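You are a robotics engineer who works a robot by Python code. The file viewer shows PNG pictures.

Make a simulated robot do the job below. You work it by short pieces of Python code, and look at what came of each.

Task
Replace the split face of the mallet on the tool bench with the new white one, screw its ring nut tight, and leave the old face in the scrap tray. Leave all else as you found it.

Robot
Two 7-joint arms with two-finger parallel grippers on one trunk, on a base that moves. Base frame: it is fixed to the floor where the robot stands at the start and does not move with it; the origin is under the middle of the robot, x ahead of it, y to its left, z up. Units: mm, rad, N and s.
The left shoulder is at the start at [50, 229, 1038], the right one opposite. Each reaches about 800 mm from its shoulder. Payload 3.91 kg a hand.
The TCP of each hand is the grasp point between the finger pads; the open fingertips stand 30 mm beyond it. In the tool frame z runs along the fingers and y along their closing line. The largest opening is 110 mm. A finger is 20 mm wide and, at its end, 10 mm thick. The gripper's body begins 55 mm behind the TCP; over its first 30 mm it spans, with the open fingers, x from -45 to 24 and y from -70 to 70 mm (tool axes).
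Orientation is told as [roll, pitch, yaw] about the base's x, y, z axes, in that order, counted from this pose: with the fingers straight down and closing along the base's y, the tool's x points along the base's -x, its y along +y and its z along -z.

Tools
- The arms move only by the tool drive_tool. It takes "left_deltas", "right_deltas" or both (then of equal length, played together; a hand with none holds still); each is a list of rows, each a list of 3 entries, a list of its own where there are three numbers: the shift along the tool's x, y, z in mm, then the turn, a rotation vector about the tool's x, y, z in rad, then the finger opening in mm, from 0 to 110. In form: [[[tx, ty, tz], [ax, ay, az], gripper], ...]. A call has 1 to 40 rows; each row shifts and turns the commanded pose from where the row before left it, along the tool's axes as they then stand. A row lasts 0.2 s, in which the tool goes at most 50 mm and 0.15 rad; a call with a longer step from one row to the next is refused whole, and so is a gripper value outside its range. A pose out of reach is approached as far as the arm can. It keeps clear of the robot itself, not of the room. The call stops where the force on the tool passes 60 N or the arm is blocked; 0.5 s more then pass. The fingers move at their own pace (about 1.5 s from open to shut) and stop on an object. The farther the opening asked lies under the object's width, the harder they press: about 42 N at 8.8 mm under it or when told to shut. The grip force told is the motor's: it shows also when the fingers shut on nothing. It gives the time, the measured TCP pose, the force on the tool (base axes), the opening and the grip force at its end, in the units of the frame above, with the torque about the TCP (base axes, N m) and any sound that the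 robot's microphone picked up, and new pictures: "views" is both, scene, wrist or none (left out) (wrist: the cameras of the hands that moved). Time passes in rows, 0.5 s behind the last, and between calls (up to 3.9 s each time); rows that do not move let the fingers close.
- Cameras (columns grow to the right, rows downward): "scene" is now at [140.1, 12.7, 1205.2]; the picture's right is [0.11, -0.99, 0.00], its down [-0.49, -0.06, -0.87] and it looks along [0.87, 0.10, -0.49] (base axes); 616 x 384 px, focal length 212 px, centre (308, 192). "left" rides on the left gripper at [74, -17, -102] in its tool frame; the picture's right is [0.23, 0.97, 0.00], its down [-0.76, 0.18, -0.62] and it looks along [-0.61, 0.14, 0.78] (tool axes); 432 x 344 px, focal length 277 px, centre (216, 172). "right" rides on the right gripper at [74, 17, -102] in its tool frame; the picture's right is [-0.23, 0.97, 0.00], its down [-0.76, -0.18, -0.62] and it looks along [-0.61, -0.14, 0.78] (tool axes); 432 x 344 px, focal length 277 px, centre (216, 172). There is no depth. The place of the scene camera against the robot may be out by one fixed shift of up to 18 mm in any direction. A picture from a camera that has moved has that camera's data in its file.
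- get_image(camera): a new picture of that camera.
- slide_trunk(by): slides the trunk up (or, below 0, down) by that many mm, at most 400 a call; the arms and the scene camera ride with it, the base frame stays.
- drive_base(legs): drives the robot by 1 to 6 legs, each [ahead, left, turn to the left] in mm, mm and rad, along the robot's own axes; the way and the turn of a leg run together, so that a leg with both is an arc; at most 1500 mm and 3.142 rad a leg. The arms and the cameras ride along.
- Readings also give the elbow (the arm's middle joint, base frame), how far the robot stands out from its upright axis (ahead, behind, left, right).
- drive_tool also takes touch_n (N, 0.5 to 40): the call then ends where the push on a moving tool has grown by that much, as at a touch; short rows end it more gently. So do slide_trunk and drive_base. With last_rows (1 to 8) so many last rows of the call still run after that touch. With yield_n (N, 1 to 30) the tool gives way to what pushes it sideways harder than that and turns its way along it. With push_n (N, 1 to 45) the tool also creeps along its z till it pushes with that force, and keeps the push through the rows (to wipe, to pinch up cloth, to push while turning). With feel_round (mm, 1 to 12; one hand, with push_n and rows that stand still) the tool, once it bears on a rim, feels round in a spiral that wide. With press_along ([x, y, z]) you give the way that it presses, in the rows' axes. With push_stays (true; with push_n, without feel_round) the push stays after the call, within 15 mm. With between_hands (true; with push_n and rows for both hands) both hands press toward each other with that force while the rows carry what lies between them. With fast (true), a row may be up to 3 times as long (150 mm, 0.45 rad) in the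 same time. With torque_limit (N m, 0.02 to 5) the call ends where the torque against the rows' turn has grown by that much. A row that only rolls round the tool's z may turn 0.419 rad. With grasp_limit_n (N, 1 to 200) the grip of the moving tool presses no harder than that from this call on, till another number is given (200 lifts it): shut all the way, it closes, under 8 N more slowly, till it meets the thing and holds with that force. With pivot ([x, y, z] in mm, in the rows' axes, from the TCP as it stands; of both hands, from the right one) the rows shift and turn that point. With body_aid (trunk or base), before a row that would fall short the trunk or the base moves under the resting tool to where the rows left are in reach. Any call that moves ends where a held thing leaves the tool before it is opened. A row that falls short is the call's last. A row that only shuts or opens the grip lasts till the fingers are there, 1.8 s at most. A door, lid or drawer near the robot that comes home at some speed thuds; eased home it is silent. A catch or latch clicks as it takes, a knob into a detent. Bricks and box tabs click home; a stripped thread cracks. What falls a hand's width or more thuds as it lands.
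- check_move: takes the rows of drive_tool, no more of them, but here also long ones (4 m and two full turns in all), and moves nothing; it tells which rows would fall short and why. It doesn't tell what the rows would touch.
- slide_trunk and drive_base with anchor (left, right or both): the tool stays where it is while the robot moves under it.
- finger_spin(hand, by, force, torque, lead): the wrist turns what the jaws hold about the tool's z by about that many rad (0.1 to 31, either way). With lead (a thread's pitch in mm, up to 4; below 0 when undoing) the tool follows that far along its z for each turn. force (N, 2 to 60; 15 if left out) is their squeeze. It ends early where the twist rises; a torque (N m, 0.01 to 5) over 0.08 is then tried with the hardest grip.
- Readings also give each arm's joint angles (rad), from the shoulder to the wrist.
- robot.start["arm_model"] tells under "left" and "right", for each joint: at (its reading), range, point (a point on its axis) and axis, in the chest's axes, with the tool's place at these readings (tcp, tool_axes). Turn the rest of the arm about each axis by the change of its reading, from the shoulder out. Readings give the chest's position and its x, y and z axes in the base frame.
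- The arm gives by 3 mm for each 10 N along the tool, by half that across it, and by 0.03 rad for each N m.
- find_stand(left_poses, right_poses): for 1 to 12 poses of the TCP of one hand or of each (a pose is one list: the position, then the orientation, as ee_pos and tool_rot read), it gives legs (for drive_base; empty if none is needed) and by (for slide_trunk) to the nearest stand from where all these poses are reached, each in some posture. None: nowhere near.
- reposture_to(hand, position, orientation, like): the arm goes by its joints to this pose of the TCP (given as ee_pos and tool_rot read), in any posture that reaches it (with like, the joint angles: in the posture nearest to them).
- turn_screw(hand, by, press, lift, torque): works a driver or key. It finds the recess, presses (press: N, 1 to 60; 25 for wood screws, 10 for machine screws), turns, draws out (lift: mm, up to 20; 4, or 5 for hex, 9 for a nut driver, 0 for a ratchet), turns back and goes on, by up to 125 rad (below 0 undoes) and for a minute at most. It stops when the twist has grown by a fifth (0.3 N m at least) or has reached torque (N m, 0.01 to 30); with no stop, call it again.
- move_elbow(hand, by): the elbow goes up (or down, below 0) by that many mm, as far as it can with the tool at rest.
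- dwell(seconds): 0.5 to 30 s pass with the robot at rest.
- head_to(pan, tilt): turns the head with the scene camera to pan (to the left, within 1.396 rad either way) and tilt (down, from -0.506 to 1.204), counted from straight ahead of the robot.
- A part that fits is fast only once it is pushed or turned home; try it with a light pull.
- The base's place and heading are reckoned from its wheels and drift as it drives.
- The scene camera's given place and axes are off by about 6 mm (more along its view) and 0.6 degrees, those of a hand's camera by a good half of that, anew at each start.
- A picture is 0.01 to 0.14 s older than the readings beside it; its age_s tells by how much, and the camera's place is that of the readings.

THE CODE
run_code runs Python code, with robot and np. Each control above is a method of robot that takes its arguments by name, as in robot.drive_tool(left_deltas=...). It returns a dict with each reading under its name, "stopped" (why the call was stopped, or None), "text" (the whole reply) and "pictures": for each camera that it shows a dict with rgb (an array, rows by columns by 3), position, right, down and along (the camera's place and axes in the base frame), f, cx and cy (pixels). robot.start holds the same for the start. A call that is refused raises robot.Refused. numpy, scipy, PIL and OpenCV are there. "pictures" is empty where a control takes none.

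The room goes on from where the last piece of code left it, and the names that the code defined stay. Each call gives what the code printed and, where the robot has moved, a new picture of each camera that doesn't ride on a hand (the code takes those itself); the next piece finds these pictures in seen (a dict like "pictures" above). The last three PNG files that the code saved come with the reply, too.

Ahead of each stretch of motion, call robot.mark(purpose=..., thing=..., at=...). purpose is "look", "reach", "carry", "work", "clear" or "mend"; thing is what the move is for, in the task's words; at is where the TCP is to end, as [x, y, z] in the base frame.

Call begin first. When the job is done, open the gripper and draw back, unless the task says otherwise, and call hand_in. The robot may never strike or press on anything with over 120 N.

Request:
begin()

```text
The code runs in /workdir/runs/start0.
clock: 0.0
left_ee_pos: [328.6, 126.6, 1185.0]
left_tool_rot: [0.0, 0.001, 0.001]
left_ft_force: [0.6, 0.4, -0.3]
left_ft_torque: [-0.01, -0.03, 0.0]
left_opening: 110.2
left_grip_force: 0.0
left_joint angles: [2.374, 0.56, -1.464, 1.618, 2.342, -2.011, 1.276]
left_elbow: [237.9, 376.1, 1236.5]
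right_ee_pos: [402.3, -105.7, 1127.2]
right_tool_rot: [0.001, 0.002, 0.0]
right_ft_force: [0.0, -0.2, 0.2]
right_ft_torque: [0.0, 0.01, 0.01]
right_opening: 110.0
right_grip_force: 0.0
right_joint angles: [2.077, 0.469, -1.34, 1.538, -1.091, 2.011, -1.908]
right_elbow: [296.1, -353.0, 1180.6]
trunk travel left (down, up): [-258.0, 245.0]
robot x, y, heading: [-4.1, 2.6, -0.001]
stands out: [448.0, 295.0, 441.0, 419.0]
chest position: [-0.6, 1.2, 1037.4]
chest axes: [[1.0, 0.0, 0.0], [0.0, 1.0, 0.0], [0.0, 0.0, 1.0]]
head pan, tilt: [0.115, 0.511]
at 0 s; pictures: scene
```

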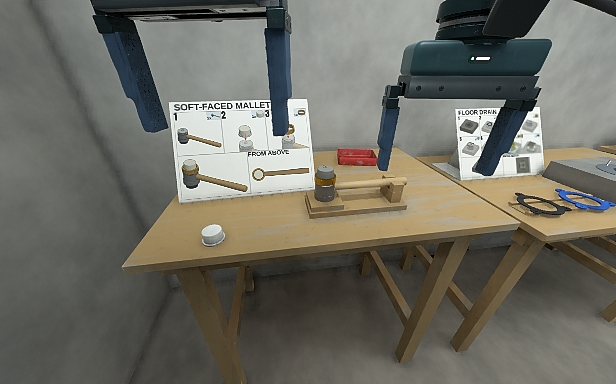

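```python
from PIL import Image
import numpy as np
print(robot.start.keys())
def save(p, name, box=None, s=3):
    im=Image.fromarray(p['rgb'])
    if box: im=im.crop(box)
    im=im.resize((int(im.width*s),int(im.height*s)),Image.LANCZOS); im.save(name)
r=robot.get_image(camera='scene'); print(r.keys()); 
p0=r['pictures']['scene']; print({k:v for k,v in p0.items() if k!='rgb'})
save(p0,'a.png',(160,90,330,210),7)
save(p0,'b.png',(290,135,430,230),8)
l=robot.get_image(camera='left')['pictures']['left']; rr=robot.get_image(camera='right')['pictures']['right']
Image.fromarray(np.hstack([l['rgb'],rr['rgb']])).resize((1728,688),Image.LANCZOS).save('c.png')
print(robot.start['arm_model'])
```

```text
dict_keys(['stopped', 'text', 'clock', 'left_ee_pos', 'left_tool_rot', 'left_ft_force', 'left_ft_torque', 'left_opening', 'left_grip_force', 'left_joint angles', 'left_elbow', 'right_ee_pos', 'right_tool_rot', 'right_ft_force', 'right_ft_torque', 'right_opening', 'right_grip_force', 'right_joint angles', 'right_elbow', 'trunk travel left (down, up)', 'robot x, y, heading', 'stands out', 'chest position', 'chest axes', 'head pan, tilt', 'pictures', 'arm_model'])
dict_keys(['stopped', 'text', 'taken', 'pictures'])
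{'position': array([ 140.1,   12.7, 1205.2]), 'right': array([ 0.1143, -0.9934,  0.    ]), 'down': array([-0.4855, -0.0559, -0.8724]), 'along': array([ 0.8667,  0.0997, -0.4887]), 'f': 212.0, 'cx': 308.0, 'cy': 192.0, 'age_s': 0.105}
{'left': {'at': [2.37435, 0.5606, -1.46416, 1.61775, 2.34136, -2.0101, 1.27584], 'range': [[-1.15192, 2.96706], [-0.40143, 2.56563], [-2.56563, 2.56563], [0.03491, 2.51327], [-2.86234, 2.86234], [-2.00713, 2.00713], [-3.00197, 3.00197]], 'point': [[50.0, 164.6, 0.0], [50.0, 229.0, 0.0], [104.7, 278.4, 56.7], [238.1, 377.0, 198.1], [275.3, 303.7, 251.5], [328.8, 127.0, 338.3], [328.8, 127.0, 283.3]], 'axis': [[0.0, -1.0, 0.0], [-0.7198, 0.0, 0.6942], [-0.5879, -0.5317, -0.6096], [0.755, -0.0901, -0.6495], [-0.2625, 0.8661, -0.4254], [-0.957, -0.29, 0.0002], [0.0001, 0.0002, 1.0]], 'slides': [False, False, False, False, False, False, False], 'tcp': [328.8, 126.9, 148.3], 'tool_axes': [[-1.0, 0.0007, 0.0001], [0.0007, 1.0, -0.0002], [-0.0001, -0.0002, -1.0]]}, 'right': {'at': [2.07624, 0.46967, -1.34129, 1.53833, -1.09048, 2.00992, -1.90799], 'range': [[-1.15192, 2.96706], [-0.40143, 2.56563], [-2.56563, 2.56563], [0.03491, 2.51327], [-2.86234, 2.86234], [-2.00713, 2.00713], [-3.00197, 3.00197]], 'point': [[50.0, -164.6, 0.0], [50.0, -229.0, 0.0], [122.6, -271.1, 40.2], [297.4, -351.9, 142.1], [341.6, -279.6, 191.4], [403.0, -105.6, 278.4], [403.0, -105.5, 223.4]], 'axis': [[0.0, -1.0, 0.0], [0.4843, 0.0, -0.8749], [0.7802, -0.4526, 0.4318], [-0.5616, -0.2029, 0.8021], [0.3006, 0.8532, 0.4263], [-0.9431, 0.3324, -0.0002], [0.0006, 0.0011, -1.0]], 'slides': [False, False, False, False, False, False, False], 'tcp': [403.1, -105.4, 88.4], 'tool_axes': [[-1.0, 0.0016, -0.0006], [0.0016, 1.0, 0.0011], [0.0006, 0.0011, -1.0]]}}
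at 0 s; pictures: a.png, b.png, c.png
```

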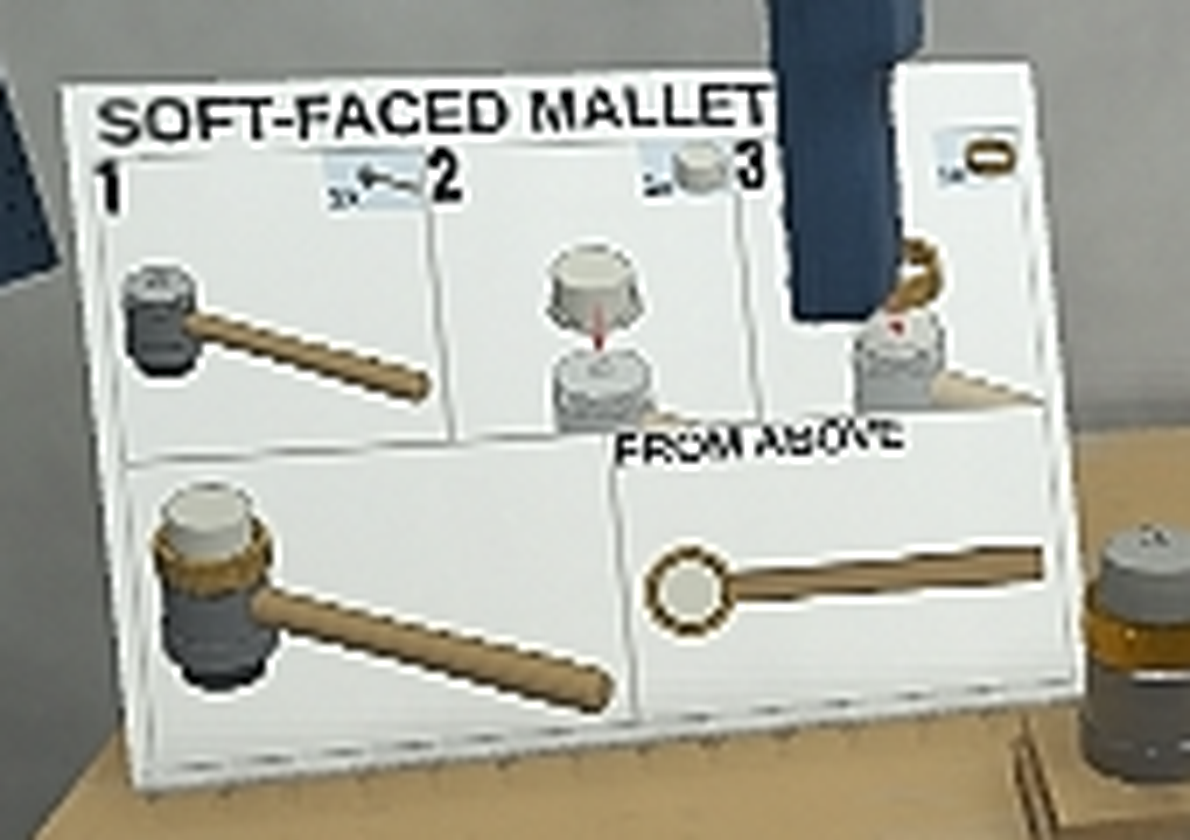

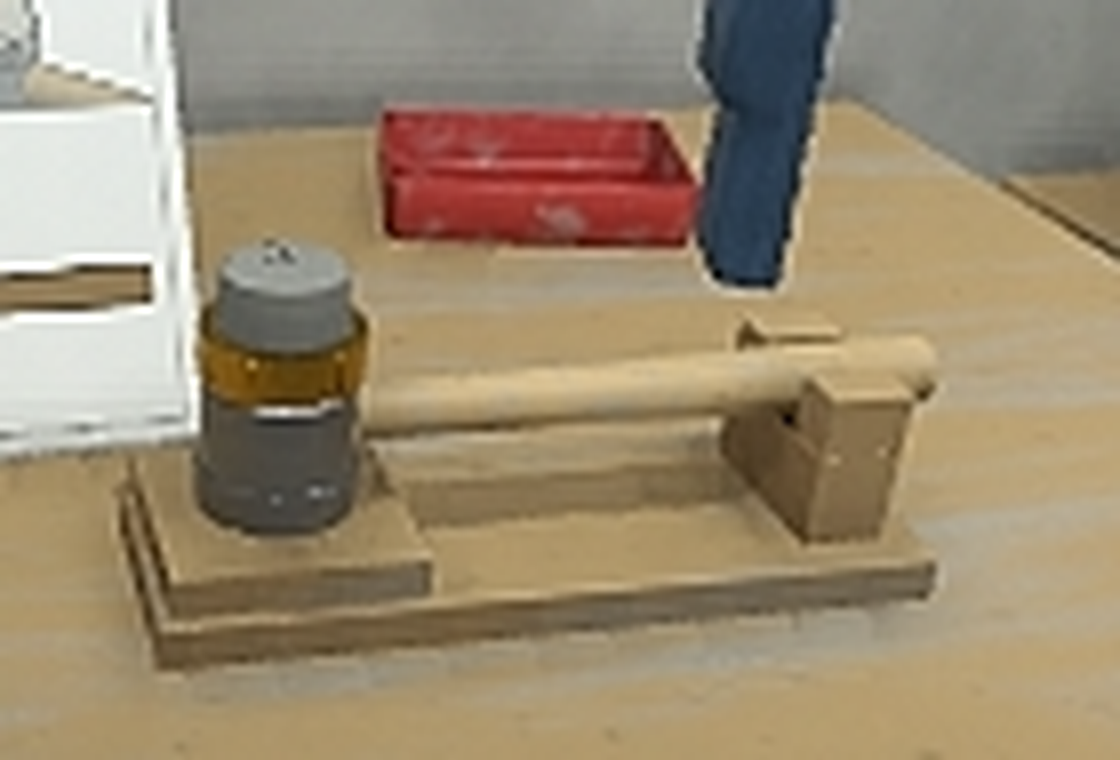

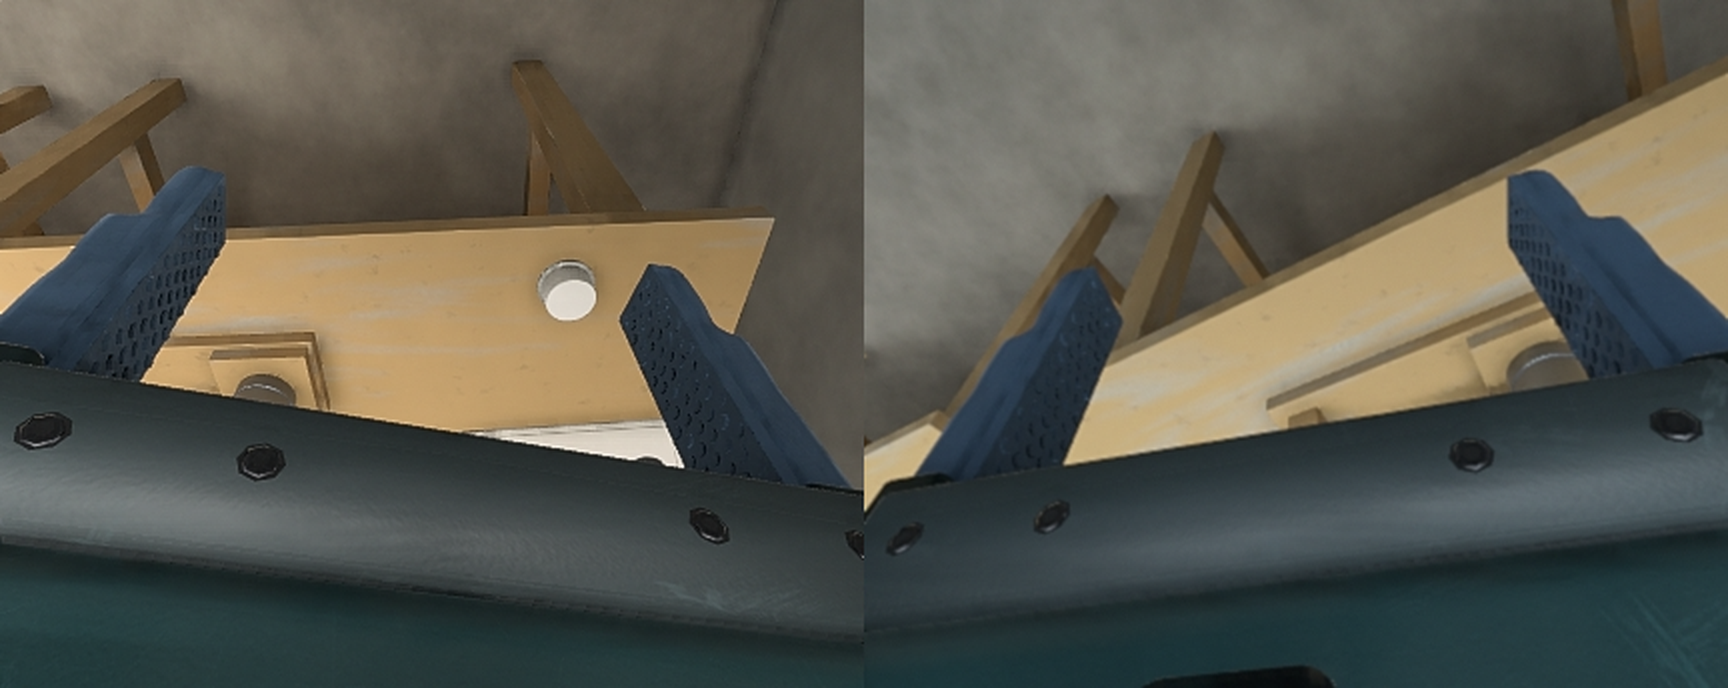

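```python
def ray(p,u,v):
    d=np.array(p['along'])+np.array(p['right'])*(u-p['cx'])/p['f']+np.array(p['down'])*(v-p['cy'])/p['f']
    return np.array(p['position'],float),d/np.linalg.norm(d)
def tri(*obs):
    A=np.zeros((3,3));b=np.zeros(3)
    rs=[ray(*o) for o in obs]
    for o,d in rs:
        M=np.eye(3)-np.outer(d,d);A+=M;b+=M@o
    x=np.linalg.solve(A,b)
    return x.round(1),[round(float(np.linalg.norm(np.cross(x-o,d))),1) for o,d in rs]
def onz(p,u,v,z):
    o,d=ray(p,u,v);return (o+d*(z-o[2])/d[2]).round(1)
def proj(p,X):
    d=np.asarray(X,float)-p['position'];z=d@p['along']
    return np.stack([p['cx']+p['f']*(d@p['right'])/z,p['cy']+p['f']*(d@p['down'])/z],-1)
l0=l;r0=rr
print('face top',tri((p0,211.5,230.5),(l0,285,149.5)))
print('table corner',tri((p0,122,265.5),(l0,387,109)))
print('cradle corner top',tri((p0,290+157/8,135+640/8),(l0,313/2,341/2)))
print('cradle right corner top',tri((p0,290+935/8,135+565/8),(r0,(1268-864)/2,409/2)))
save(p0,'a.png',(100,200,260,290),7)
save(l0,'b.png',(60,90,400,250),4)
save(p0,'c.png',None,2.5)
```

```text
face top (array([492.2, 281.4, 889. ]), [4.9, 4.9])
table corner (array([391.8, 422.4, 869.1]), [5.2, 5.2])
cradle corner top (array([606.2,  66.5, 868.3]), [5.2, 5.2])
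cradle right corner top (array([ 643.7, -189.4,  899.4]), [5.7, 5.7])
at 0 s; pictures: a.png, b.png, c.png
```

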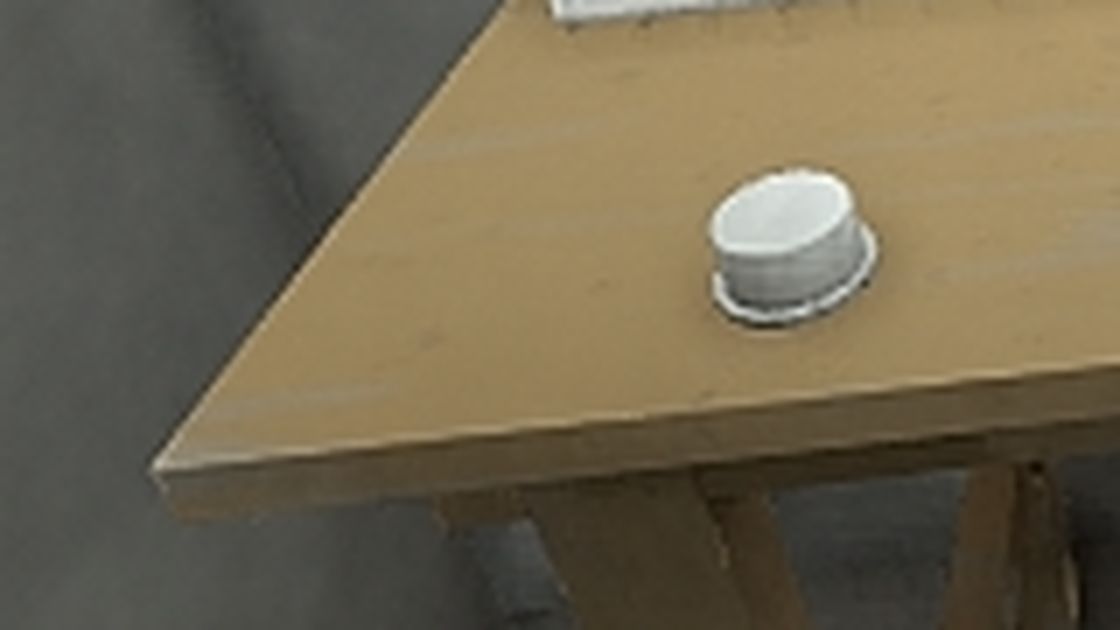

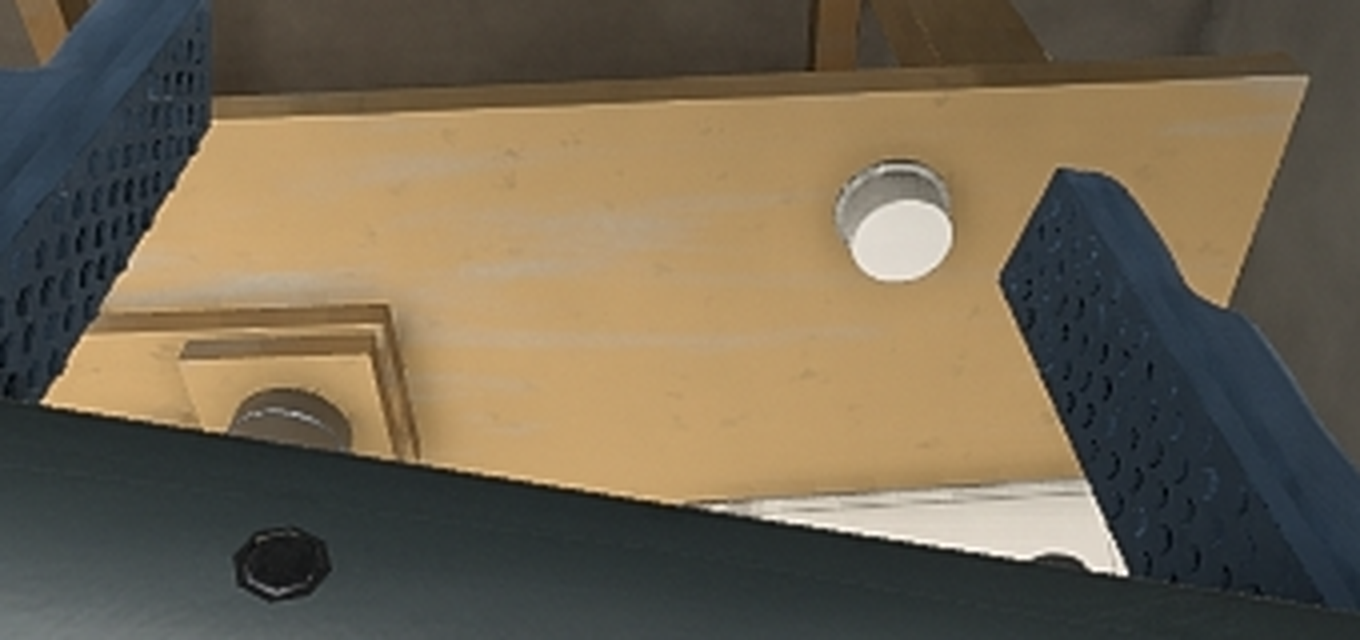

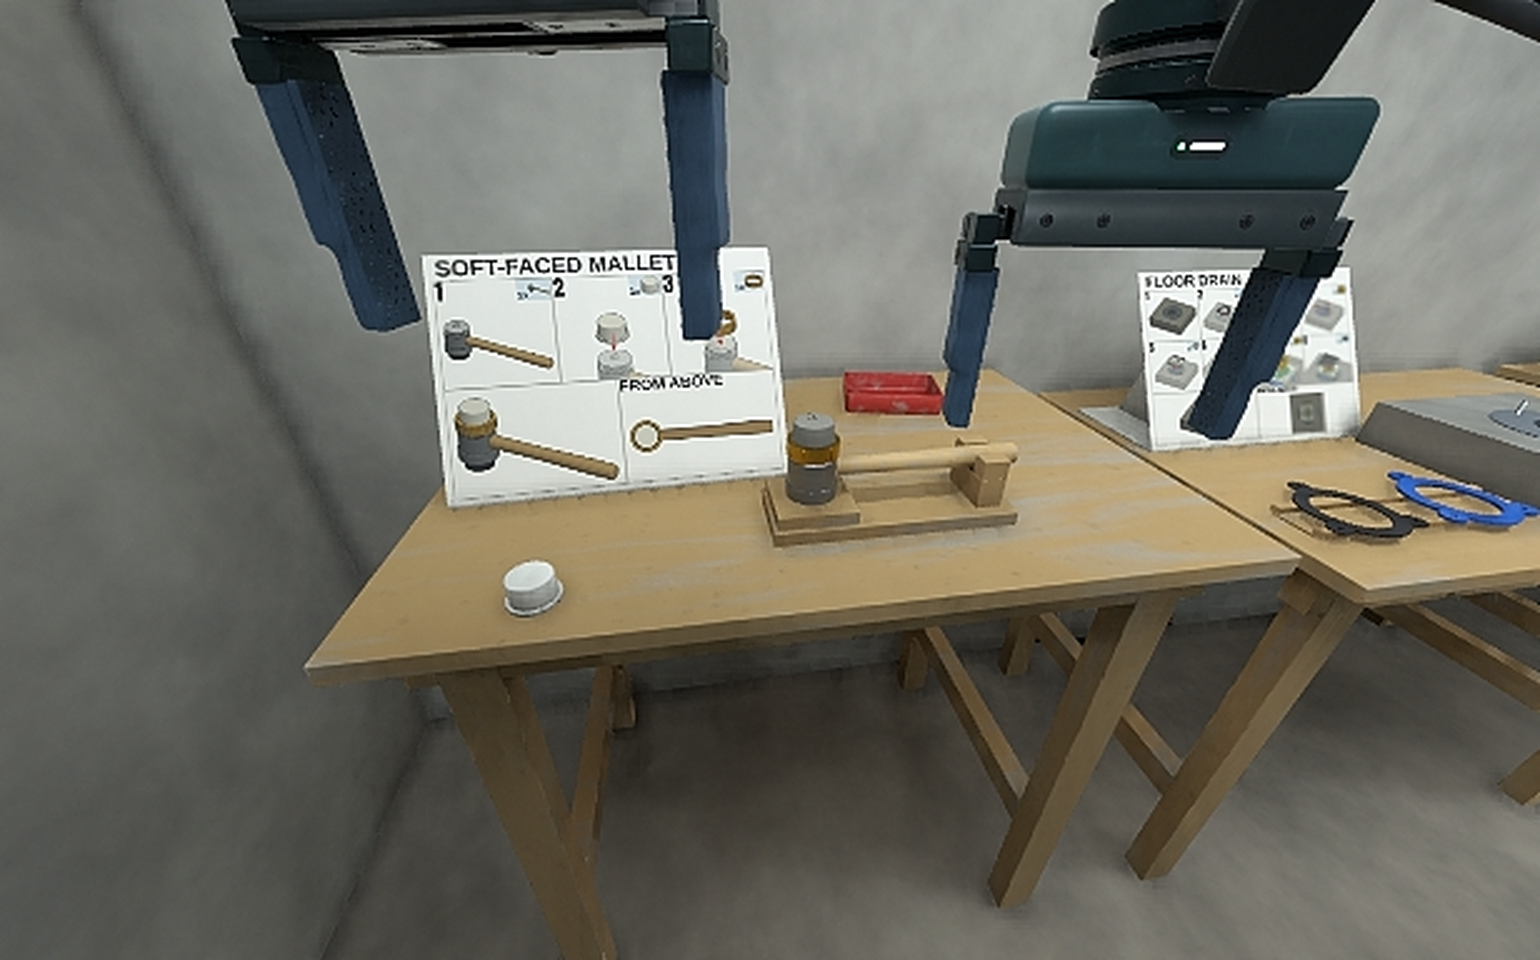

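```python
from scipy.spatial.transform import Rotation as Rot
from PIL import ImageDraw
R0=np.diag([-1.,1,-1])
def Rof(rpy): return Rot.from_euler('xyz',rpy).as_matrix()@R0
def rpyof(R): return Rot.from_matrix(R@R0.T).as_euler('xyz')
for z in (850,865):
  print(z)
  for n,(u,v) in dict(trayFL=(338.5,165),trayFR=(376,165.5),cradleFL=(309.6,218.7),cradleFR=(406.5,209.5),cardL=(179,203),cardR=(315,190),tabFL=(122,265.5),tabFR=(519,223),tabBR=(397,147.5),face=(213,238.5)).items(): print('  ',n,onz(p0,u,v,z))
S=robot.start
im=Image.fromarray(p0['rgb']).resize((616*4,384*4),Image.LANCZOS);d=ImageDraw.Draw(im)
for h in('left','right'):
    R=Rof(S[h+'_tool_rot']);P=np.array(S[h+'_ee_pos'])
    for sy in(-1,1):
        pts=[P+R@np.array([x,sy*y,30]) for x,y in((-10,55),(10,55),(10,65),(-10,65),(-10,55))]
        q=(proj(p0,np.array(pts))+.5)*4
        d.line([tuple(a) for a in q],fill=(255,0,0),width=1)
im.crop((400,300,2200,800)).save('a.png')
```

```text
850
   trayFL [1029.   -21.3  850. ]
   trayFR [1042.1 -185.6  850. ]
   cradleFL [618.6  63.2 850. ]
   cradleFR [ 697.4 -219.5  850. ]
   cardL [653.6 479.2 850. ]
   cardR [787.   62.5 850. ]
   tabFL [408.6 440.1 850. ]
   tabFR [ 664.3 -504.4  850. ]
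   tabBR [1321.8 -342.5  850. ]
   face [510.4 290.9 850. ]
865
   trayFL [991.5 -19.8 865. ]
   trayFR [1004.  -177.2  865. ]
   cradleFL [598.4  61.1 865. ]
   cradleFR [ 673.9 -209.6  865. ]
   cardL [631.9 459.5 865. ]
   cardR [759.7  60.4 865. ]
   tabFL [397.3 422.  865. ]
   tabFR [ 642.2 -482.6  865. ]
   tabBR [1271.9 -327.5  865. ]
   face [494.8 279.1 865. ]
at 0 s; pictures: a.png
```

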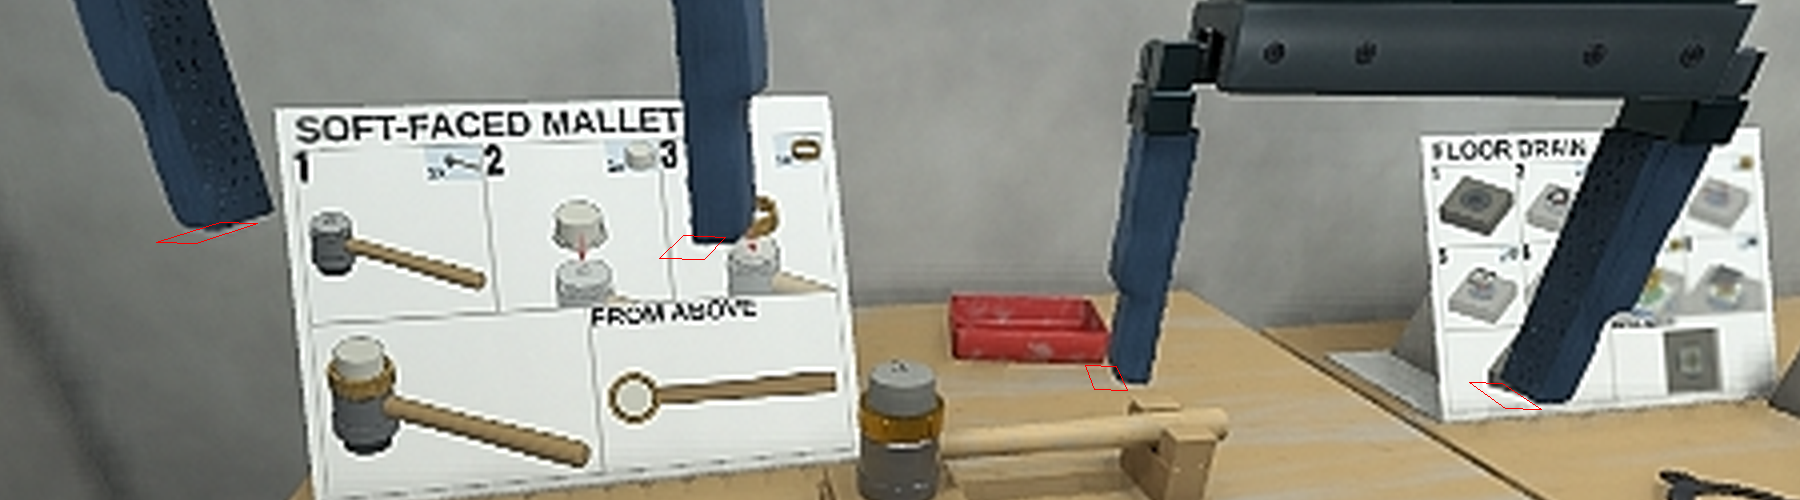

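```python
from scipy.optimize import least_squares
def tp(h,x,y,z,S=S): return np.array(S[h+'_ee_pos'])+Rof(S[h+'_tool_rot'])@np.array([x,y,z])
def c4(u,v): return np.array([(u+400)/4,(v+300)/4])
fo=[(tp('left',10,65,30),c4(180,226)),(tp('left',10,55,30),c4(220,231)),(tp('left',-10,55,30),c4(272,212)),
(tp('left',10,-55,30),c4(692,241)),(tp('left',10,-65,30),c4(742,243)),
(tp('right',10,65,30),c4(1116,381)),(tp('right',10,55,30),c4(1146,383)),(tp('right',10,-55,30),c4(1535,402)),(tp('right',10,-65,30),c4(1569,402))]
def adj(p,x):
    q=dict(p);B=np.stack([p['right'],p['down'],p['along']],1)
    q['position']=p['position']+B@x[:3];B2=B@Rot.from_rotvec(x[3:6]).as_matrix()
    q['right'],q['down'],q['along']=B2.T;return q
pairs=[((100+782/7,200+212/7),l0,(60+901/4,90+240/4)),((100+152/7,200+470/7),l0,(60+1309/4,90+76/4)),((290+160/8,135+638/8),l0,(60+386/4,90+322/4)),((290+432/8,135+562/8),l0,(60+180/4,90+360/4)),((290+935/8,135+562/8),r0,((1268-864)/2,409/2))]
def res(x):
    q=adj(p0,x);r=[]
    for X,uv in fo: r+=list((proj(q,X)-uv)/1.5)
    for i,(a,c,b) in enumerate(pairs):
        X=x[6+3*i:9+3*i]; r+=list((proj(q,X)-a)/.7)+list((proj(c,X)-b)/2)
    return r+list(x[:3]/10)+list(x[3:6]/.008)
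x0=np.r_[np.zeros(6),np.concatenate([tri((p0,*a),(c,*b))[0] for a,c,b in pairs])]
so=least_squares(res,x0);print(so.x[:6].round(4),so.x[6:].reshape(-1,3).round(1),so.cost)
sc=so.x[:6];q0=adj(p0,sc)
zt=860
for n,(u,v) in dict(trayFL=(338.5,165),trayFR=(376,165.5),cradleFL=(309.6,218.7),cradleFR=(406.5,209.5),cardL=(179,203),cardR=(315,190),tabFL=(122,267),tabFR=(519,223),tabBR=(397,147.5),face=(213,238.5)).items(): print('  ',n,onz(q0,u,v,zt))
print('legs',onz(q0,1008/2.5,905/2.5,0),onz(q0,1145/2.5,877/2.5,0),onz(l0,527/2,62/2,0),onz(l0,168/2,80/2,0))
print('tray rim',[onz(q0,290+u/8,135+v/8,zt+30) for u,v in((383,110),(660,118),(700,183),(390,178))])
```

```text
[-5.7399e+00  1.6256e+00  1.6434e+00 -3.0000e-03 -5.7000e-03 -2.6000e-03] [[ 494.   286.4  884.8]
 [ 395.3  436.   854.4]
 [ 602.5   69.7  870.2]
 [ 629.8  -19.8  890. ]
 [ 660.  -191.8  884.5]] 5.776383897239593
   trayFL [991.   -8.7 860. ]
   trayFR [1004.3 -166.1  860. ]
   cradleFL [598.9  70.  860. ]
   cradleFR [ 675.9 -201.2  860. ]
   cardL [630.  470.1 860. ]
   cardR [759.9  70.3 860. ]
   tabFL [391.7 428.5 860. ]
   tabFR [ 645.9 -475.3  860. ]
   tabBR [1270.4 -313.9  860. ]
   face [493.8 288.5 860. ]
legs [ 673.3 -373.5    0. ] [ 754.6 -655.8    0. ] [467.6 364.    0. ] [ 674.3 -378.1    0. ]
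tray rim [array([1118.7,   -4.2,  890. ]), array([1122.9, -163.8,  890. ]), array([1015.4, -169.3,  890. ]), array([1003.6,   -7.7,  890. ])]
at 0 s; pictures: none, as the robot has not moved
```

```python
print('wall floor',onz(q0,430/2.5,720/2.5,0),onz(q0,322/2.5,958/2.5,0),onz(q0,900/2.5,665/2.5,0))
for z in (960,970,980,990): print(onz(q0,290+285/8,135+267/8,z))
for pit in (-0.4,-0.6,-0.8):
    R=[[661,34,985,0,pit,0.5],[1055,-86,895,0,pit,0.1],[494,287,895,0,0,0.9],[661,34,985,0,0,0.6]]
    L=[[661,34,965,0,0,0],[661,34,1060,0,0,0]]
    try: print(pit,robot.find_stand(left_poses=L,right_poses=R)['text'])
    except Exception as e: print(e)
```

```text
wall floor [909.6 990.4   0. ] [444.2 858.4   0. ] [1234.7 -221.8    0. ]
[712.4  36.5 960. ]
[688.9  35.7 970. ]
[665.3  35.  980. ]
[641.8  34.2 990. ]
-0.4 legs: [[300.0, 0.0, 0.0], [0.0, 0.0, 0.524]]
by: 200.0
-0.6 legs: None
by: None
-0.8 legs: None
by: None
at 0 s; pictures: scene
```

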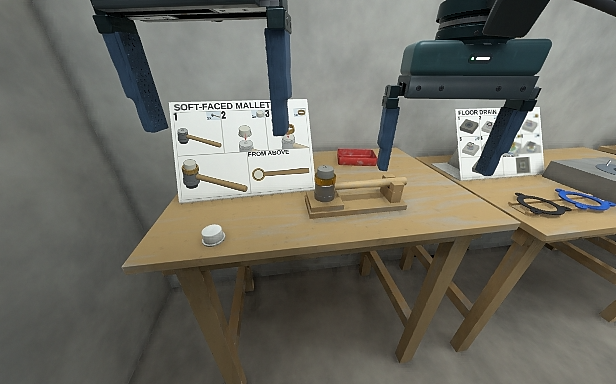

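```python
AM=robot.start['arm_model']
def fk(h,q,full=False):
    m=AM[h];R=np.eye(3);t=np.zeros(3);pts=[];axs=[]
    for i in range(7):
        a=np.array(m['axis'][i]);a=a/np.linalg.norm(a);p=np.array(m['point'][i])
        pts.append(R@p+t);axs.append(R@a)
        Ri=Rot.from_rotvec(a*(q[i]-m['at'][i])).as_matrix()
        t=R@(p-Ri@p)+t;R=R@Ri
    P=R@np.array(m['tcp'])+t;T=R@np.array(m['tool_axes']).T
    return (P,T,np.array(pts),np.array(axs)) if full else (P,T)
def ik(h,P,T,q,it=60):
    rg=np.array(AM[h]['range']);q=np.array(q,float);mid=rg.mean(1);hw=(rg[:,1]-rg[:,0])/2
    for k in range(it):
        p,t,pts,axs=fk(h,q,True)
        e=np.r_[(P-p)/300,Rot.from_matrix(T@t.T).as_rotvec()]
        J=np.vstack([np.cross(axs,p-pts).T/300,axs.T])
        Ji=J.T@np.linalg.inv(J@J.T+1e-3*np.eye(6))
        dq=Ji@e
        if k<it-8: dq+=(np.eye(7)-Ji@J)@(-0.3*((q-mid)/hw)**5)
        dq*=min(1,0.25/np.abs(dq).max());q=np.clip(q+dq,rg[:,0],rg[:,1])
    p,t=fk(h,q);return q,np.linalg.norm(P-p),np.linalg.norm(Rot.from_matrix(T@t.T).as_rotvec())
def Rz(a): return Rot.from_euler('z',a).as_matrix()
def trial(st,zc,h,poses,verbose=True):
    C=Rz(st[2]);o=np.array([st[0],st[1],zc]);q=robot.start[h+'_joint angles']
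    for ps in poses:
        q,e,er=ik(h,C.T@(np.array(ps[:3])-o),C.T@Rof(ps[3:]),q)
        el=C@fk(h,q,True)[2][3]+o
        print('  ',h,ps,q.round(2),round(e,1),round(er,3),'elbow',el.round())
for st in ((270,-20,.26),(300,0,.45),(260,0,.45)):
    print(st)
    trial(st,1180,'right',[[661,34,990,0,-.6,0.7],[1050,-90,895,0,-.6,0.15],[494,287,895,0,0,1.0],[661,34,990,0,0,0.8]])
    trial(st,1180,'left',[[661,34,970,0,0,0],[661,34,970,0,0,-1.2],[661,34,1060,0,0,0],[450,450,1100,0,0,0]])
```

```text
(270, -20, 0.26)
   right [661, 34, 990, 0, -0.6, 0.7] [ 1.64  0.61 -1.77  2.32 -2.24  1.27 -1.74] 0.0 0.0 elbow [ 675. -316. 1194.]
   right [1050, -90, 895, 0, -0.6, 0.15] [ 1.39  0.34 -1.71  0.61 -1.81  0.78 -2.6 ] 0.0 0.0 elbow [ 683. -236. 1125.]
   right [494, 287, 895, 0, 0, 1.0] [ 1.34 -0.4  -1.7   1.15 -1.75  1.47 -2.21] 56.7 0.102 elbow [ 602.  -24. 1114.]
   right [661, 34, 990, 0, 0, 0.8] [ 1.73  0.43 -1.74  1.9  -1.47  1.43 -2.23] 0.0 0.0 elbow [ 683. -263. 1221.]
   left [661, 34, 970, 0, 0, 0] [ 1.63  0.13 -1.69  1.66  1.62 -1.45  1.27] 0.0 0.0 elbow [ 554.  313. 1195.]
   left [661, 34, 970, 0, 0, -1.2] [ 1.63  0.13 -1.69  1.66  1.61 -1.45  0.07] 0.0 0.0 elbow [ 554.  313. 1195.]
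   left [661, 34, 1060, 0, 0, 0] [ 1.84  0.13 -1.64  1.64  1.84 -1.52  1.23] 0.0 0.0 elbow [ 543.  311. 1261.]
   left [450, 450, 1100, 0, 0, 0] [ 1.3   1.66 -0.91  2.16  1.82 -1.88  0.29] 0.0 0.0 elbow [ 172.  512. 1195.]
(300, 0, 0.45)
   right [661, 34, 990, 0, -0.6, 0.7] [ 1.59  0.86 -1.77  2.51 -2.32  1.44 -1.58] 29.9 0.084 elbow [ 737. -290. 1181.]
   right [1050, -90, 895, 0, -0.6, 0.15] [ 1.4   0.88 -1.72  1.23 -2.07  0.83 -2.24] 0.0 0.0 elbow [ 731. -299. 1141.]
   right [494, 287, 895, 0, 0, 1.0] [ 1.43 -0.3  -1.76  1.45 -1.68  1.41 -1.92] 0.0 0.0 elbow [ 656.   39. 1136.]
   right [661, 34, 990, 0, 0, 0.8] [ 1.73  0.73 -1.74  2.22 -1.52  1.45 -2.02] 0.0 0.0 elbow [ 746. -252. 1215.]
   left [661, 34, 970, 0, 0, 0] [ 1.62 -0.12 -1.68  1.57  1.62 -1.46  1.24] 0.0 0.0 elbow [ 545.  309. 1193.]
   left [661, 34, 970, 0, 0, -1.2] [ 1.62 -0.12 -1.68  1.57  1.62 -1.46  0.04] 0.0 0.0 elbow [ 545.  309. 1193.]
   left [661, 34, 1060, 0, 0, 0] [ 1.85 -0.11 -1.61  1.55  1.85 -1.51  1.2 ] 0.0 0.0 elbow [ 534.  306. 1263.]
   left [450, 450, 1100, 0, 0, 0] [ 1.89  1.41 -1.51  2.17  1.83 -1.85  0.35] 0.0 0.0 elbow [ 173.  529. 1203.]
(260, 0, 0.45)
   right [661, 34, 990, 0, -0.6, 0.7] [ 1.52  0.95 -1.68  2.49 -2.29  1.37 -1.76] 0.0 0.0 elbow [ 686. -315. 1169.]
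   right [1050, -90, 895, 0, -0.6, 0.15] [ 1.4   0.76 -1.72  0.96 -1.91  0.78 -2.44] 0.0 0.0 elbow [ 702. -263. 1136.]
   right [494, 287, 895, 0, 0, 1.0] [ 1.45 -0.23 -1.76  1.42 -1.66  1.39 -2.02] 0.0 0.0 elbow [ 631.   25. 1140.]
   right [661, 34, 990, 0, 0, 0.8] [ 1.71  0.76 -1.73  2.11 -1.52  1.47 -2.16] 0.0 0.0 elbow [ 704. -262. 1210.]
   left [661, 34, 970, 0, 0, 0] [ 1.59 -0.18 -1.66  1.38  1.61 -1.49  1.11] 0.0 0.0 elbow [ 509.  292. 1185.]
   left [661, 34, 970, 0, 0, -1.2] [ 1.59 -0.18 -1.66  1.38  1.61 -1.49 -0.09] 0.0 0.0 elbow [ 509.  292. 1185.]
   left [661, 34, 1060, 0, 0, 0] [ 1.82 -0.18 -1.61  1.36  1.82 -1.54  1.07] 0.0 0.0 elbow [ 501.  289. 1253.]
   left [450, 450, 1100, 0, 0, 0] [ 1.95  1.28 -1.62  2.06  1.82 -1.79  0.36] 0.0 0.0 elbow [ 170.  534. 1219.]
at 0 s; pictures: none, as the robot has not moved
```

```python
for st in ((230,-5,.44),(220,-55,.44)):
    print(st)
    trial(st,1170,'right',[[661,34,990,0,-.5,0.7],[1050,-90,895,0,-.5,0.15],[1050,-90,980,0,-.5,0.15],[494,287,895,0,0,1.0],[494,287,895,0,0,0.6],[661,34,990,0,0,0.8]])
    trial(st,1170,'left',[[661,34,980,0,0,0],[661,34,980,0,0,-1.2],[661,34,1060,0,0,0],[400,500,1100,0,0,0.3]])
    print(Rz(st[2]).T@(np.array([468,364,0])-[st[0],st[1],0]))
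```

```text
(230, -5, 0.44)
   right [661, 34, 990, 0, -0.5, 0.7] [ 1.61  0.92 -1.67  2.34 -2.07  1.32 -1.91] 0.0 0.0 elbow [ 656. -318. 1177.]
   right [1050, -90, 895, 0, -0.5, 0.15] [ 1.39  0.51 -1.59  0.45 -1.69  0.9  -2.85] 0.0 0.0 elbow [ 679. -195. 1118.]
   right [1050, -90, 980, 0, -0.5, 0.15] [ 1.54  0.59 -1.61  0.61 -1.71  1.04 -2.79] 0.0 0.0 elbow [ 682. -218. 1162.]
   right [494, 287, 895, 0, 0, 1.0] [ 1.48 -0.21 -1.75  1.36 -1.63  1.39 -2.12] 0.0 0.0 elbow [ 605.   13. 1139.]
   right [494, 287, 895, 0, 0, 0.6] [ 1.47 -0.21 -1.75  1.36 -1.63  1.4  -1.72] 0.0 0.0 elbow [ 605.   13. 1138.]
   right [661, 34, 990, 0, 0, 0.8] [ 1.73  0.74 -1.72  1.99 -1.48  1.48 -2.27] 0.0 0.0 elbow [ 672. -265. 1204.]
   left [661, 34, 980, 0, 0, 0] [ 1.62 -0.2  -1.64  1.24  1.65 -1.52  1.  ] 0.0 0.0 elbow [ 484.  276. 1185.]
   left [661, 34, 980, 0, 0, -1.2] [ 1.62 -0.2  -1.64  1.24  1.64 -1.52 -0.2 ] 0.0 0.0 elbow [ 484.  276. 1185.]
   left [661, 34, 1060, 0, 0, 0] [ 1.81 -0.21 -1.6   1.21  1.82 -1.58  0.97] 0.0 0.0 elbow [ 476.  271. 1242.]
   left [400, 500, 1100, 0, 0, 0.3] [ 1.93  1.38 -1.56  1.95  1.77 -1.87  0.46] 0.0 0.0 elbow [ 115.  527. 1197.]
[372.50255846 232.47977104   0.        ]
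(220, -55, 0.44)
   right [661, 34, 990, 0, -0.5, 0.7] [ 1.67  0.74 -1.73  2.19 -2.04  1.29 -1.86] 0.0 0.0 elbow [ 664. -314. 1191.]
   right [1050, -90, 895, 0, -0.5, 0.15] [ 1.39  0.35 -1.61  0.28 -1.66  0.89 -2.85] 15.1 0.01 elbow [ 665. -196. 1114.]
   right [1050, -90, 980, 0, -0.5, 0.15] [ 1.53  0.28 -1.55  0.13 -1.67  1.04 -2.98] 1.4 0.003 elbow [ 665. -171. 1158.]
   right [494, 287, 895, 0, 0, 1.0] [ 1.43 -0.37 -1.71  1.03 -1.64  1.43 -2.28] 0.0 0.0 elbow [ 559.   -3. 1129.]
   right [494, 287, 895, 0, 0, 0.6] [ 1.43 -0.37 -1.71  1.03 -1.64  1.43 -1.88] 0.0 0.0 elbow [ 559.   -3. 1128.]
   right [661, 34, 990, 0, 0, 0.8] [ 1.72  0.58 -1.73  1.82 -1.46  1.47 -2.27] 0.0 0.0 elbow [ 670. -265. 1208.]
   left [661, 34, 980, 0, 0, 0] [ 1.63 -0.09 -1.64  1.28  1.65 -1.51  0.93] 0.0 0.0 elbow [ 465.  262. 1186.]
   left [661, 34, 980, 0, 0, -1.2] [ 1.63 -0.09 -1.64  1.28  1.65 -1.51 -0.27] 0.0 0.0 elbow [ 465.  262. 1186.]
   left [661, 34, 1060, 0, 0, 0] [ 1.81 -0.09 -1.62  1.25  1.82 -1.58  0.9 ] 0.0 0.0 elbow [ 459.  256. 1241.]
   left [400, 500, 1100, 0, 0, 0.3] [ 1.93  1.35 -1.6   1.77  1.71 -1.87  0.29] 0.0 0.0 elbow [ 114.  478. 1200.]
[402.84704834 273.45795955   0.        ]
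at 0 s; pictures: none, as the robot has not moved
```

```python
def show(r):
    global S
    if 'left_ee_pos' in r: S=r
    print(r['text'])
th=0.441;dd=np.array([244.,-17.6,0]);lg=(th/2)/np.sin(th/2)*(Rz(-th/2)@dd)
robot.mark(purpose='reach',thing='ring nut of the mallet',at=[661,34,1060])
r=robot.drive_base(legs=[[float(lg[0]),float(lg[1]),th]]);show(r)
p1=r['pictures']['scene'];l1=robot.get_image(camera='left')['pictures']['left'];r1=robot.get_image(camera='right')['pictures']['right']
if not r['stopped']:
    r=robot.slide_trunk(by=130,anchor='both');show(r)
Image.fromarray(np.hstack([l1['rgb'],r1['rgb']])).resize((1728,688),Image.LANCZOS).save('c.png')
save(p1,'a.png',None,2.5)
```

```text
clock: 2.1
left_ee_pos: [487.9, 236.9, 1186.0]
left_tool_rot: [0.0, -0.001, 0.432]
left_ft_force: [0.3, -0.4, 0.1]
left_ft_torque: [0.01, 0.02, 0.01]
left_opening: 110.2
left_grip_force: 0.1
left_joint angles: [2.374, 0.56, -1.464, 1.618, 2.342, -2.011, 1.276]
left_elbow: [300.3, 423.4, 1236.3]
right_ee_pos: [652.9, 56.7, 1125.9]
right_tool_rot: [0.001, -0.001, 0.432]
right_ft_force: [0.7, 0.6, -0.1]
right_ft_torque: [0.0, 0.01, 0.0]
right_opening: 110.0
right_grip_force: 0.1
right_joint angles: [2.077, 0.469, -1.34, 1.538, -1.091, 2.011, -1.908]
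right_elbow: [660.3, -212.3, 1179.5]
trunk travel left (down, up): [-258.0, 245.0]
robot x, y, heading: [238.6, -17.8, 0.432]
stands out: [448.0, 295.0, 441.0, 419.0]
chest position: [242.5, -15.6, 1037.4]
chest axes: [[0.9079, 0.4192, -0.0002], [-0.4192, 0.9079, 0.0001], [0.0002, 0.0, 1.0]]
head pan, tilt: [0.115, 0.511]
clock: 4.5
left_ee_pos: [488.1, 236.8, 1184.7]
left_tool_rot: [0.002, -0.002, 0.434]
left_ft_force: [-0.2, -0.2, -0.1]
left_ft_torque: [0.0, -0.02, 0.01]
left_opening: 110.2
left_grip_force: 0.0
left_joint angles: [2.203, 0.691, -1.557, 1.998, 2.194, -1.737, 1.365]
left_elbow: [299.7, 465.3, 1312.8]
right_ee_pos: [652.7, 57.7, 1125.1]
right_tool_rot: [0.001, -0.001, 0.432]
right_ft_force: [0.5, 0.6, 0.5]
right_ft_torque: [-0.03, 0.02, 0.03]
right_opening: 110.0
right_grip_force: 0.1
right_joint angles: [1.868, 0.579, -1.443, 1.833, -1.25, 1.778, -1.836]
right_elbow: [681.2, -233.8, 1246.1]
trunk travel left (down, up): [-388.0, 115.0]
robot x, y, heading: [240.9, -17.1, 0.433]
stands out: [448.0, 295.0, 469.0, 442.0]
chest position: [242.0, -16.4, 1164.4]
chest axes: [[0.9077, 0.4195, -0.0001], [-0.4195, 0.9077, 0.0], [0.0001, 0.0, 1.0]]
head pan, tilt: [0.115, 0.511]
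at 4 s; pictures: scene, c.png, a.png
```

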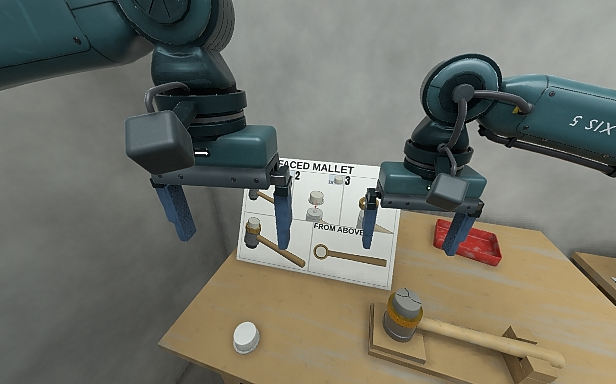

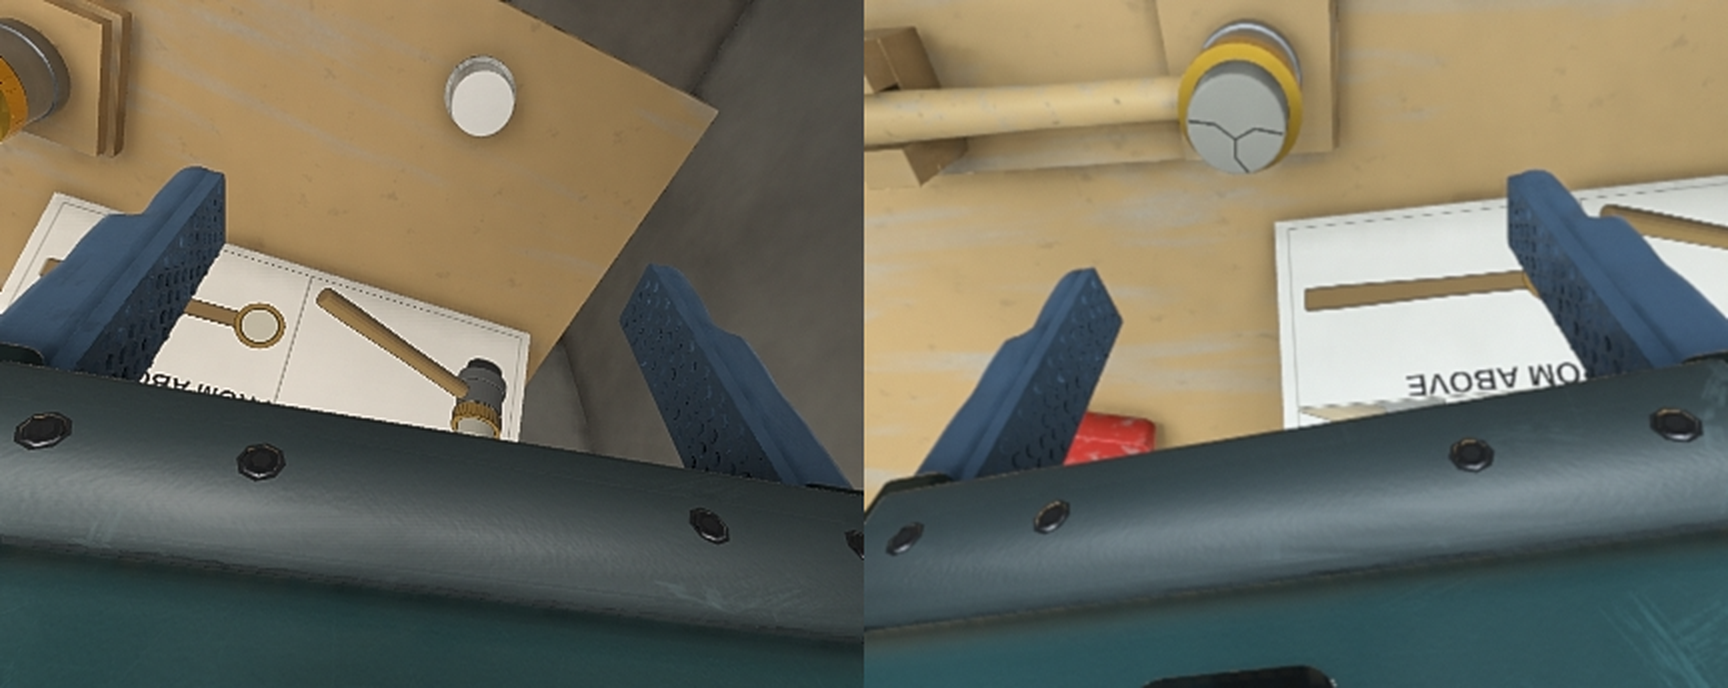

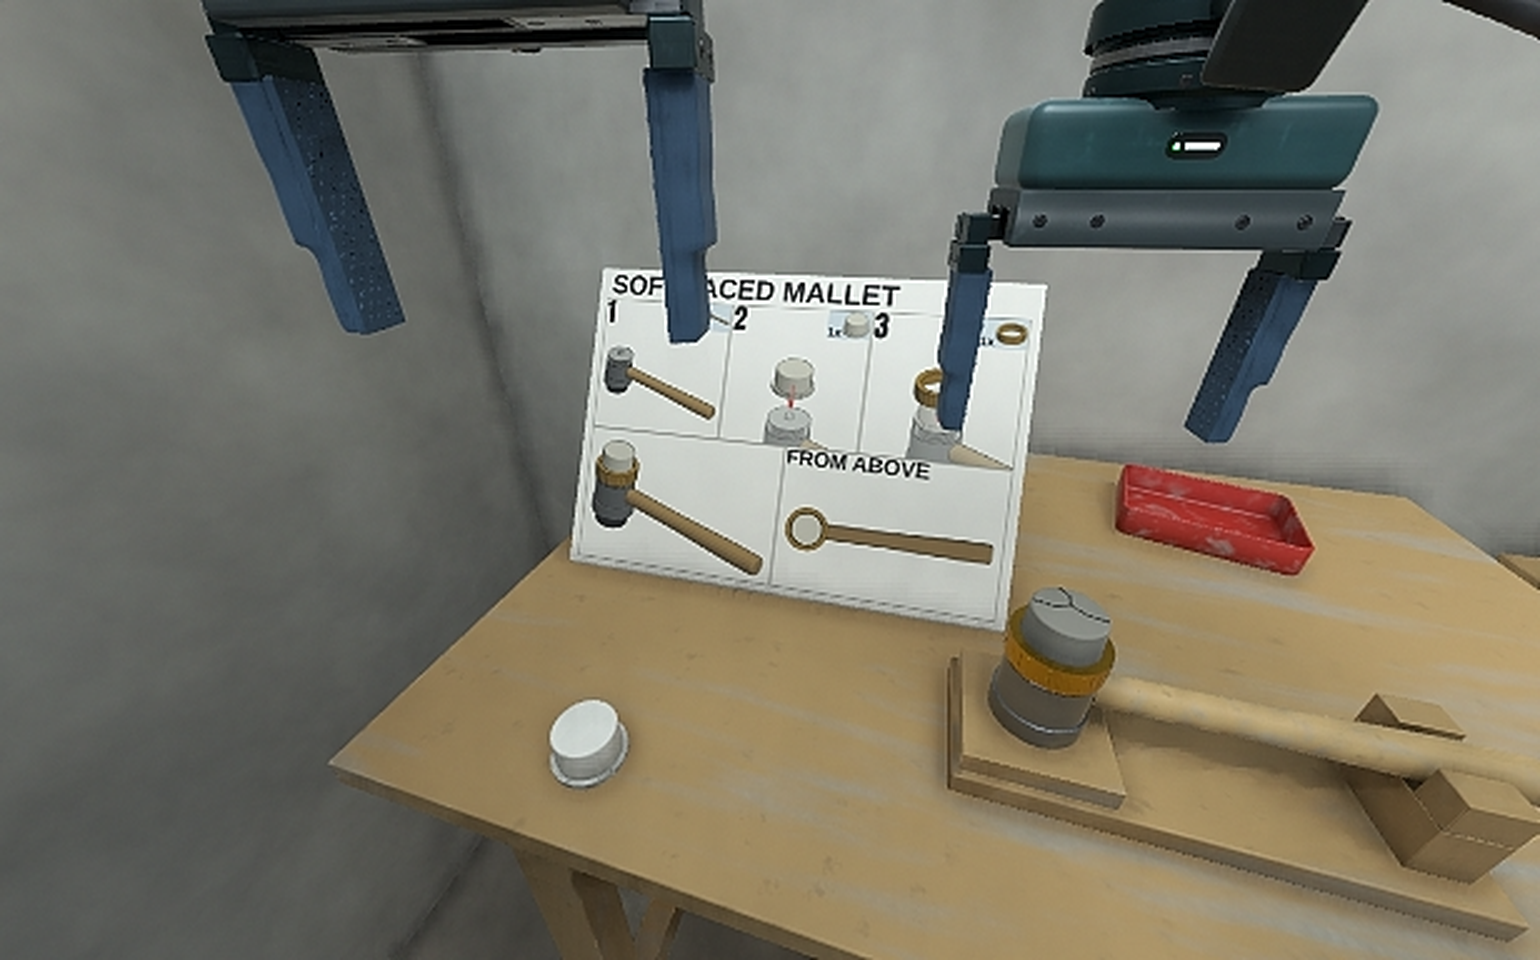

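```python
def grab(c,n=4):
    ps=[robot.get_image(camera=c)['pictures'][c] for i in range(n)]
    p=dict(ps[-1]);p['rgb']=np.mean([q['rgb'] for q in ps],0).round().astype(np.uint8);p['S']=S;return p
p2=grab('scene');l2=grab('left');r2=grab('right')
for p in(p1,p2,l2,r2):print({k:v for k,v in p.items() if k not in('rgb','S')})
save(p1,'a.png',(370,220,470,330),10)
save(r2,'b.png',(130,0,250,100),10)
save(p1,'c.png',(225,100,425,200),7)
```

```text
{'position': array([ 364. ,   54. , 1205.2]), 'right': array([ 5.202e-01, -8.540e-01, -1.000e-04]), 'down': array([-0.4176, -0.2543, -0.8723]), 'along': array([ 0.745 ,  0.4538, -0.489 ]), 'f': 212.0, 'cx': 308.0, 'cy': 192.0, 'age_s': 0.093}
{'position': array([ 364.4,   54.1, 1332.5]), 'right': array([ 0.5206, -0.8538,  0.    ]), 'down': array([-0.4173, -0.2544, -0.8724]), 'along': array([ 0.7449,  0.4541, -0.4888]), 'f': 212.0, 'cx': 308.0, 'cy': 192.0, 'age_s': 0.098}
{'position': array([ 427.6,  189.2, 1287.9]), 'right': array([-0.6145,  0.7889, -0.0009]), 'down': array([0.6176, 0.4817, 0.6217]), 'along': array([ 0.4909,  0.3815, -0.7832]), 'f': 277.2, 'cx': 216.0, 'cy': 172.0, 'age_s': 0.092}
{'position': array([ 578.6,   42.6, 1226.6]), 'right': array([-2.004e-01,  9.797e-01,  1.000e-04]), 'down': array([0.7661, 0.1566, 0.6233]), 'along': array([ 0.6107,  0.125 , -0.7819]), 'f': 277.2, 'cx': 216.0, 'cy': 172.0, 'age_s': 0.095}
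at 4 s; pictures: a.png, b.png, c.png
```

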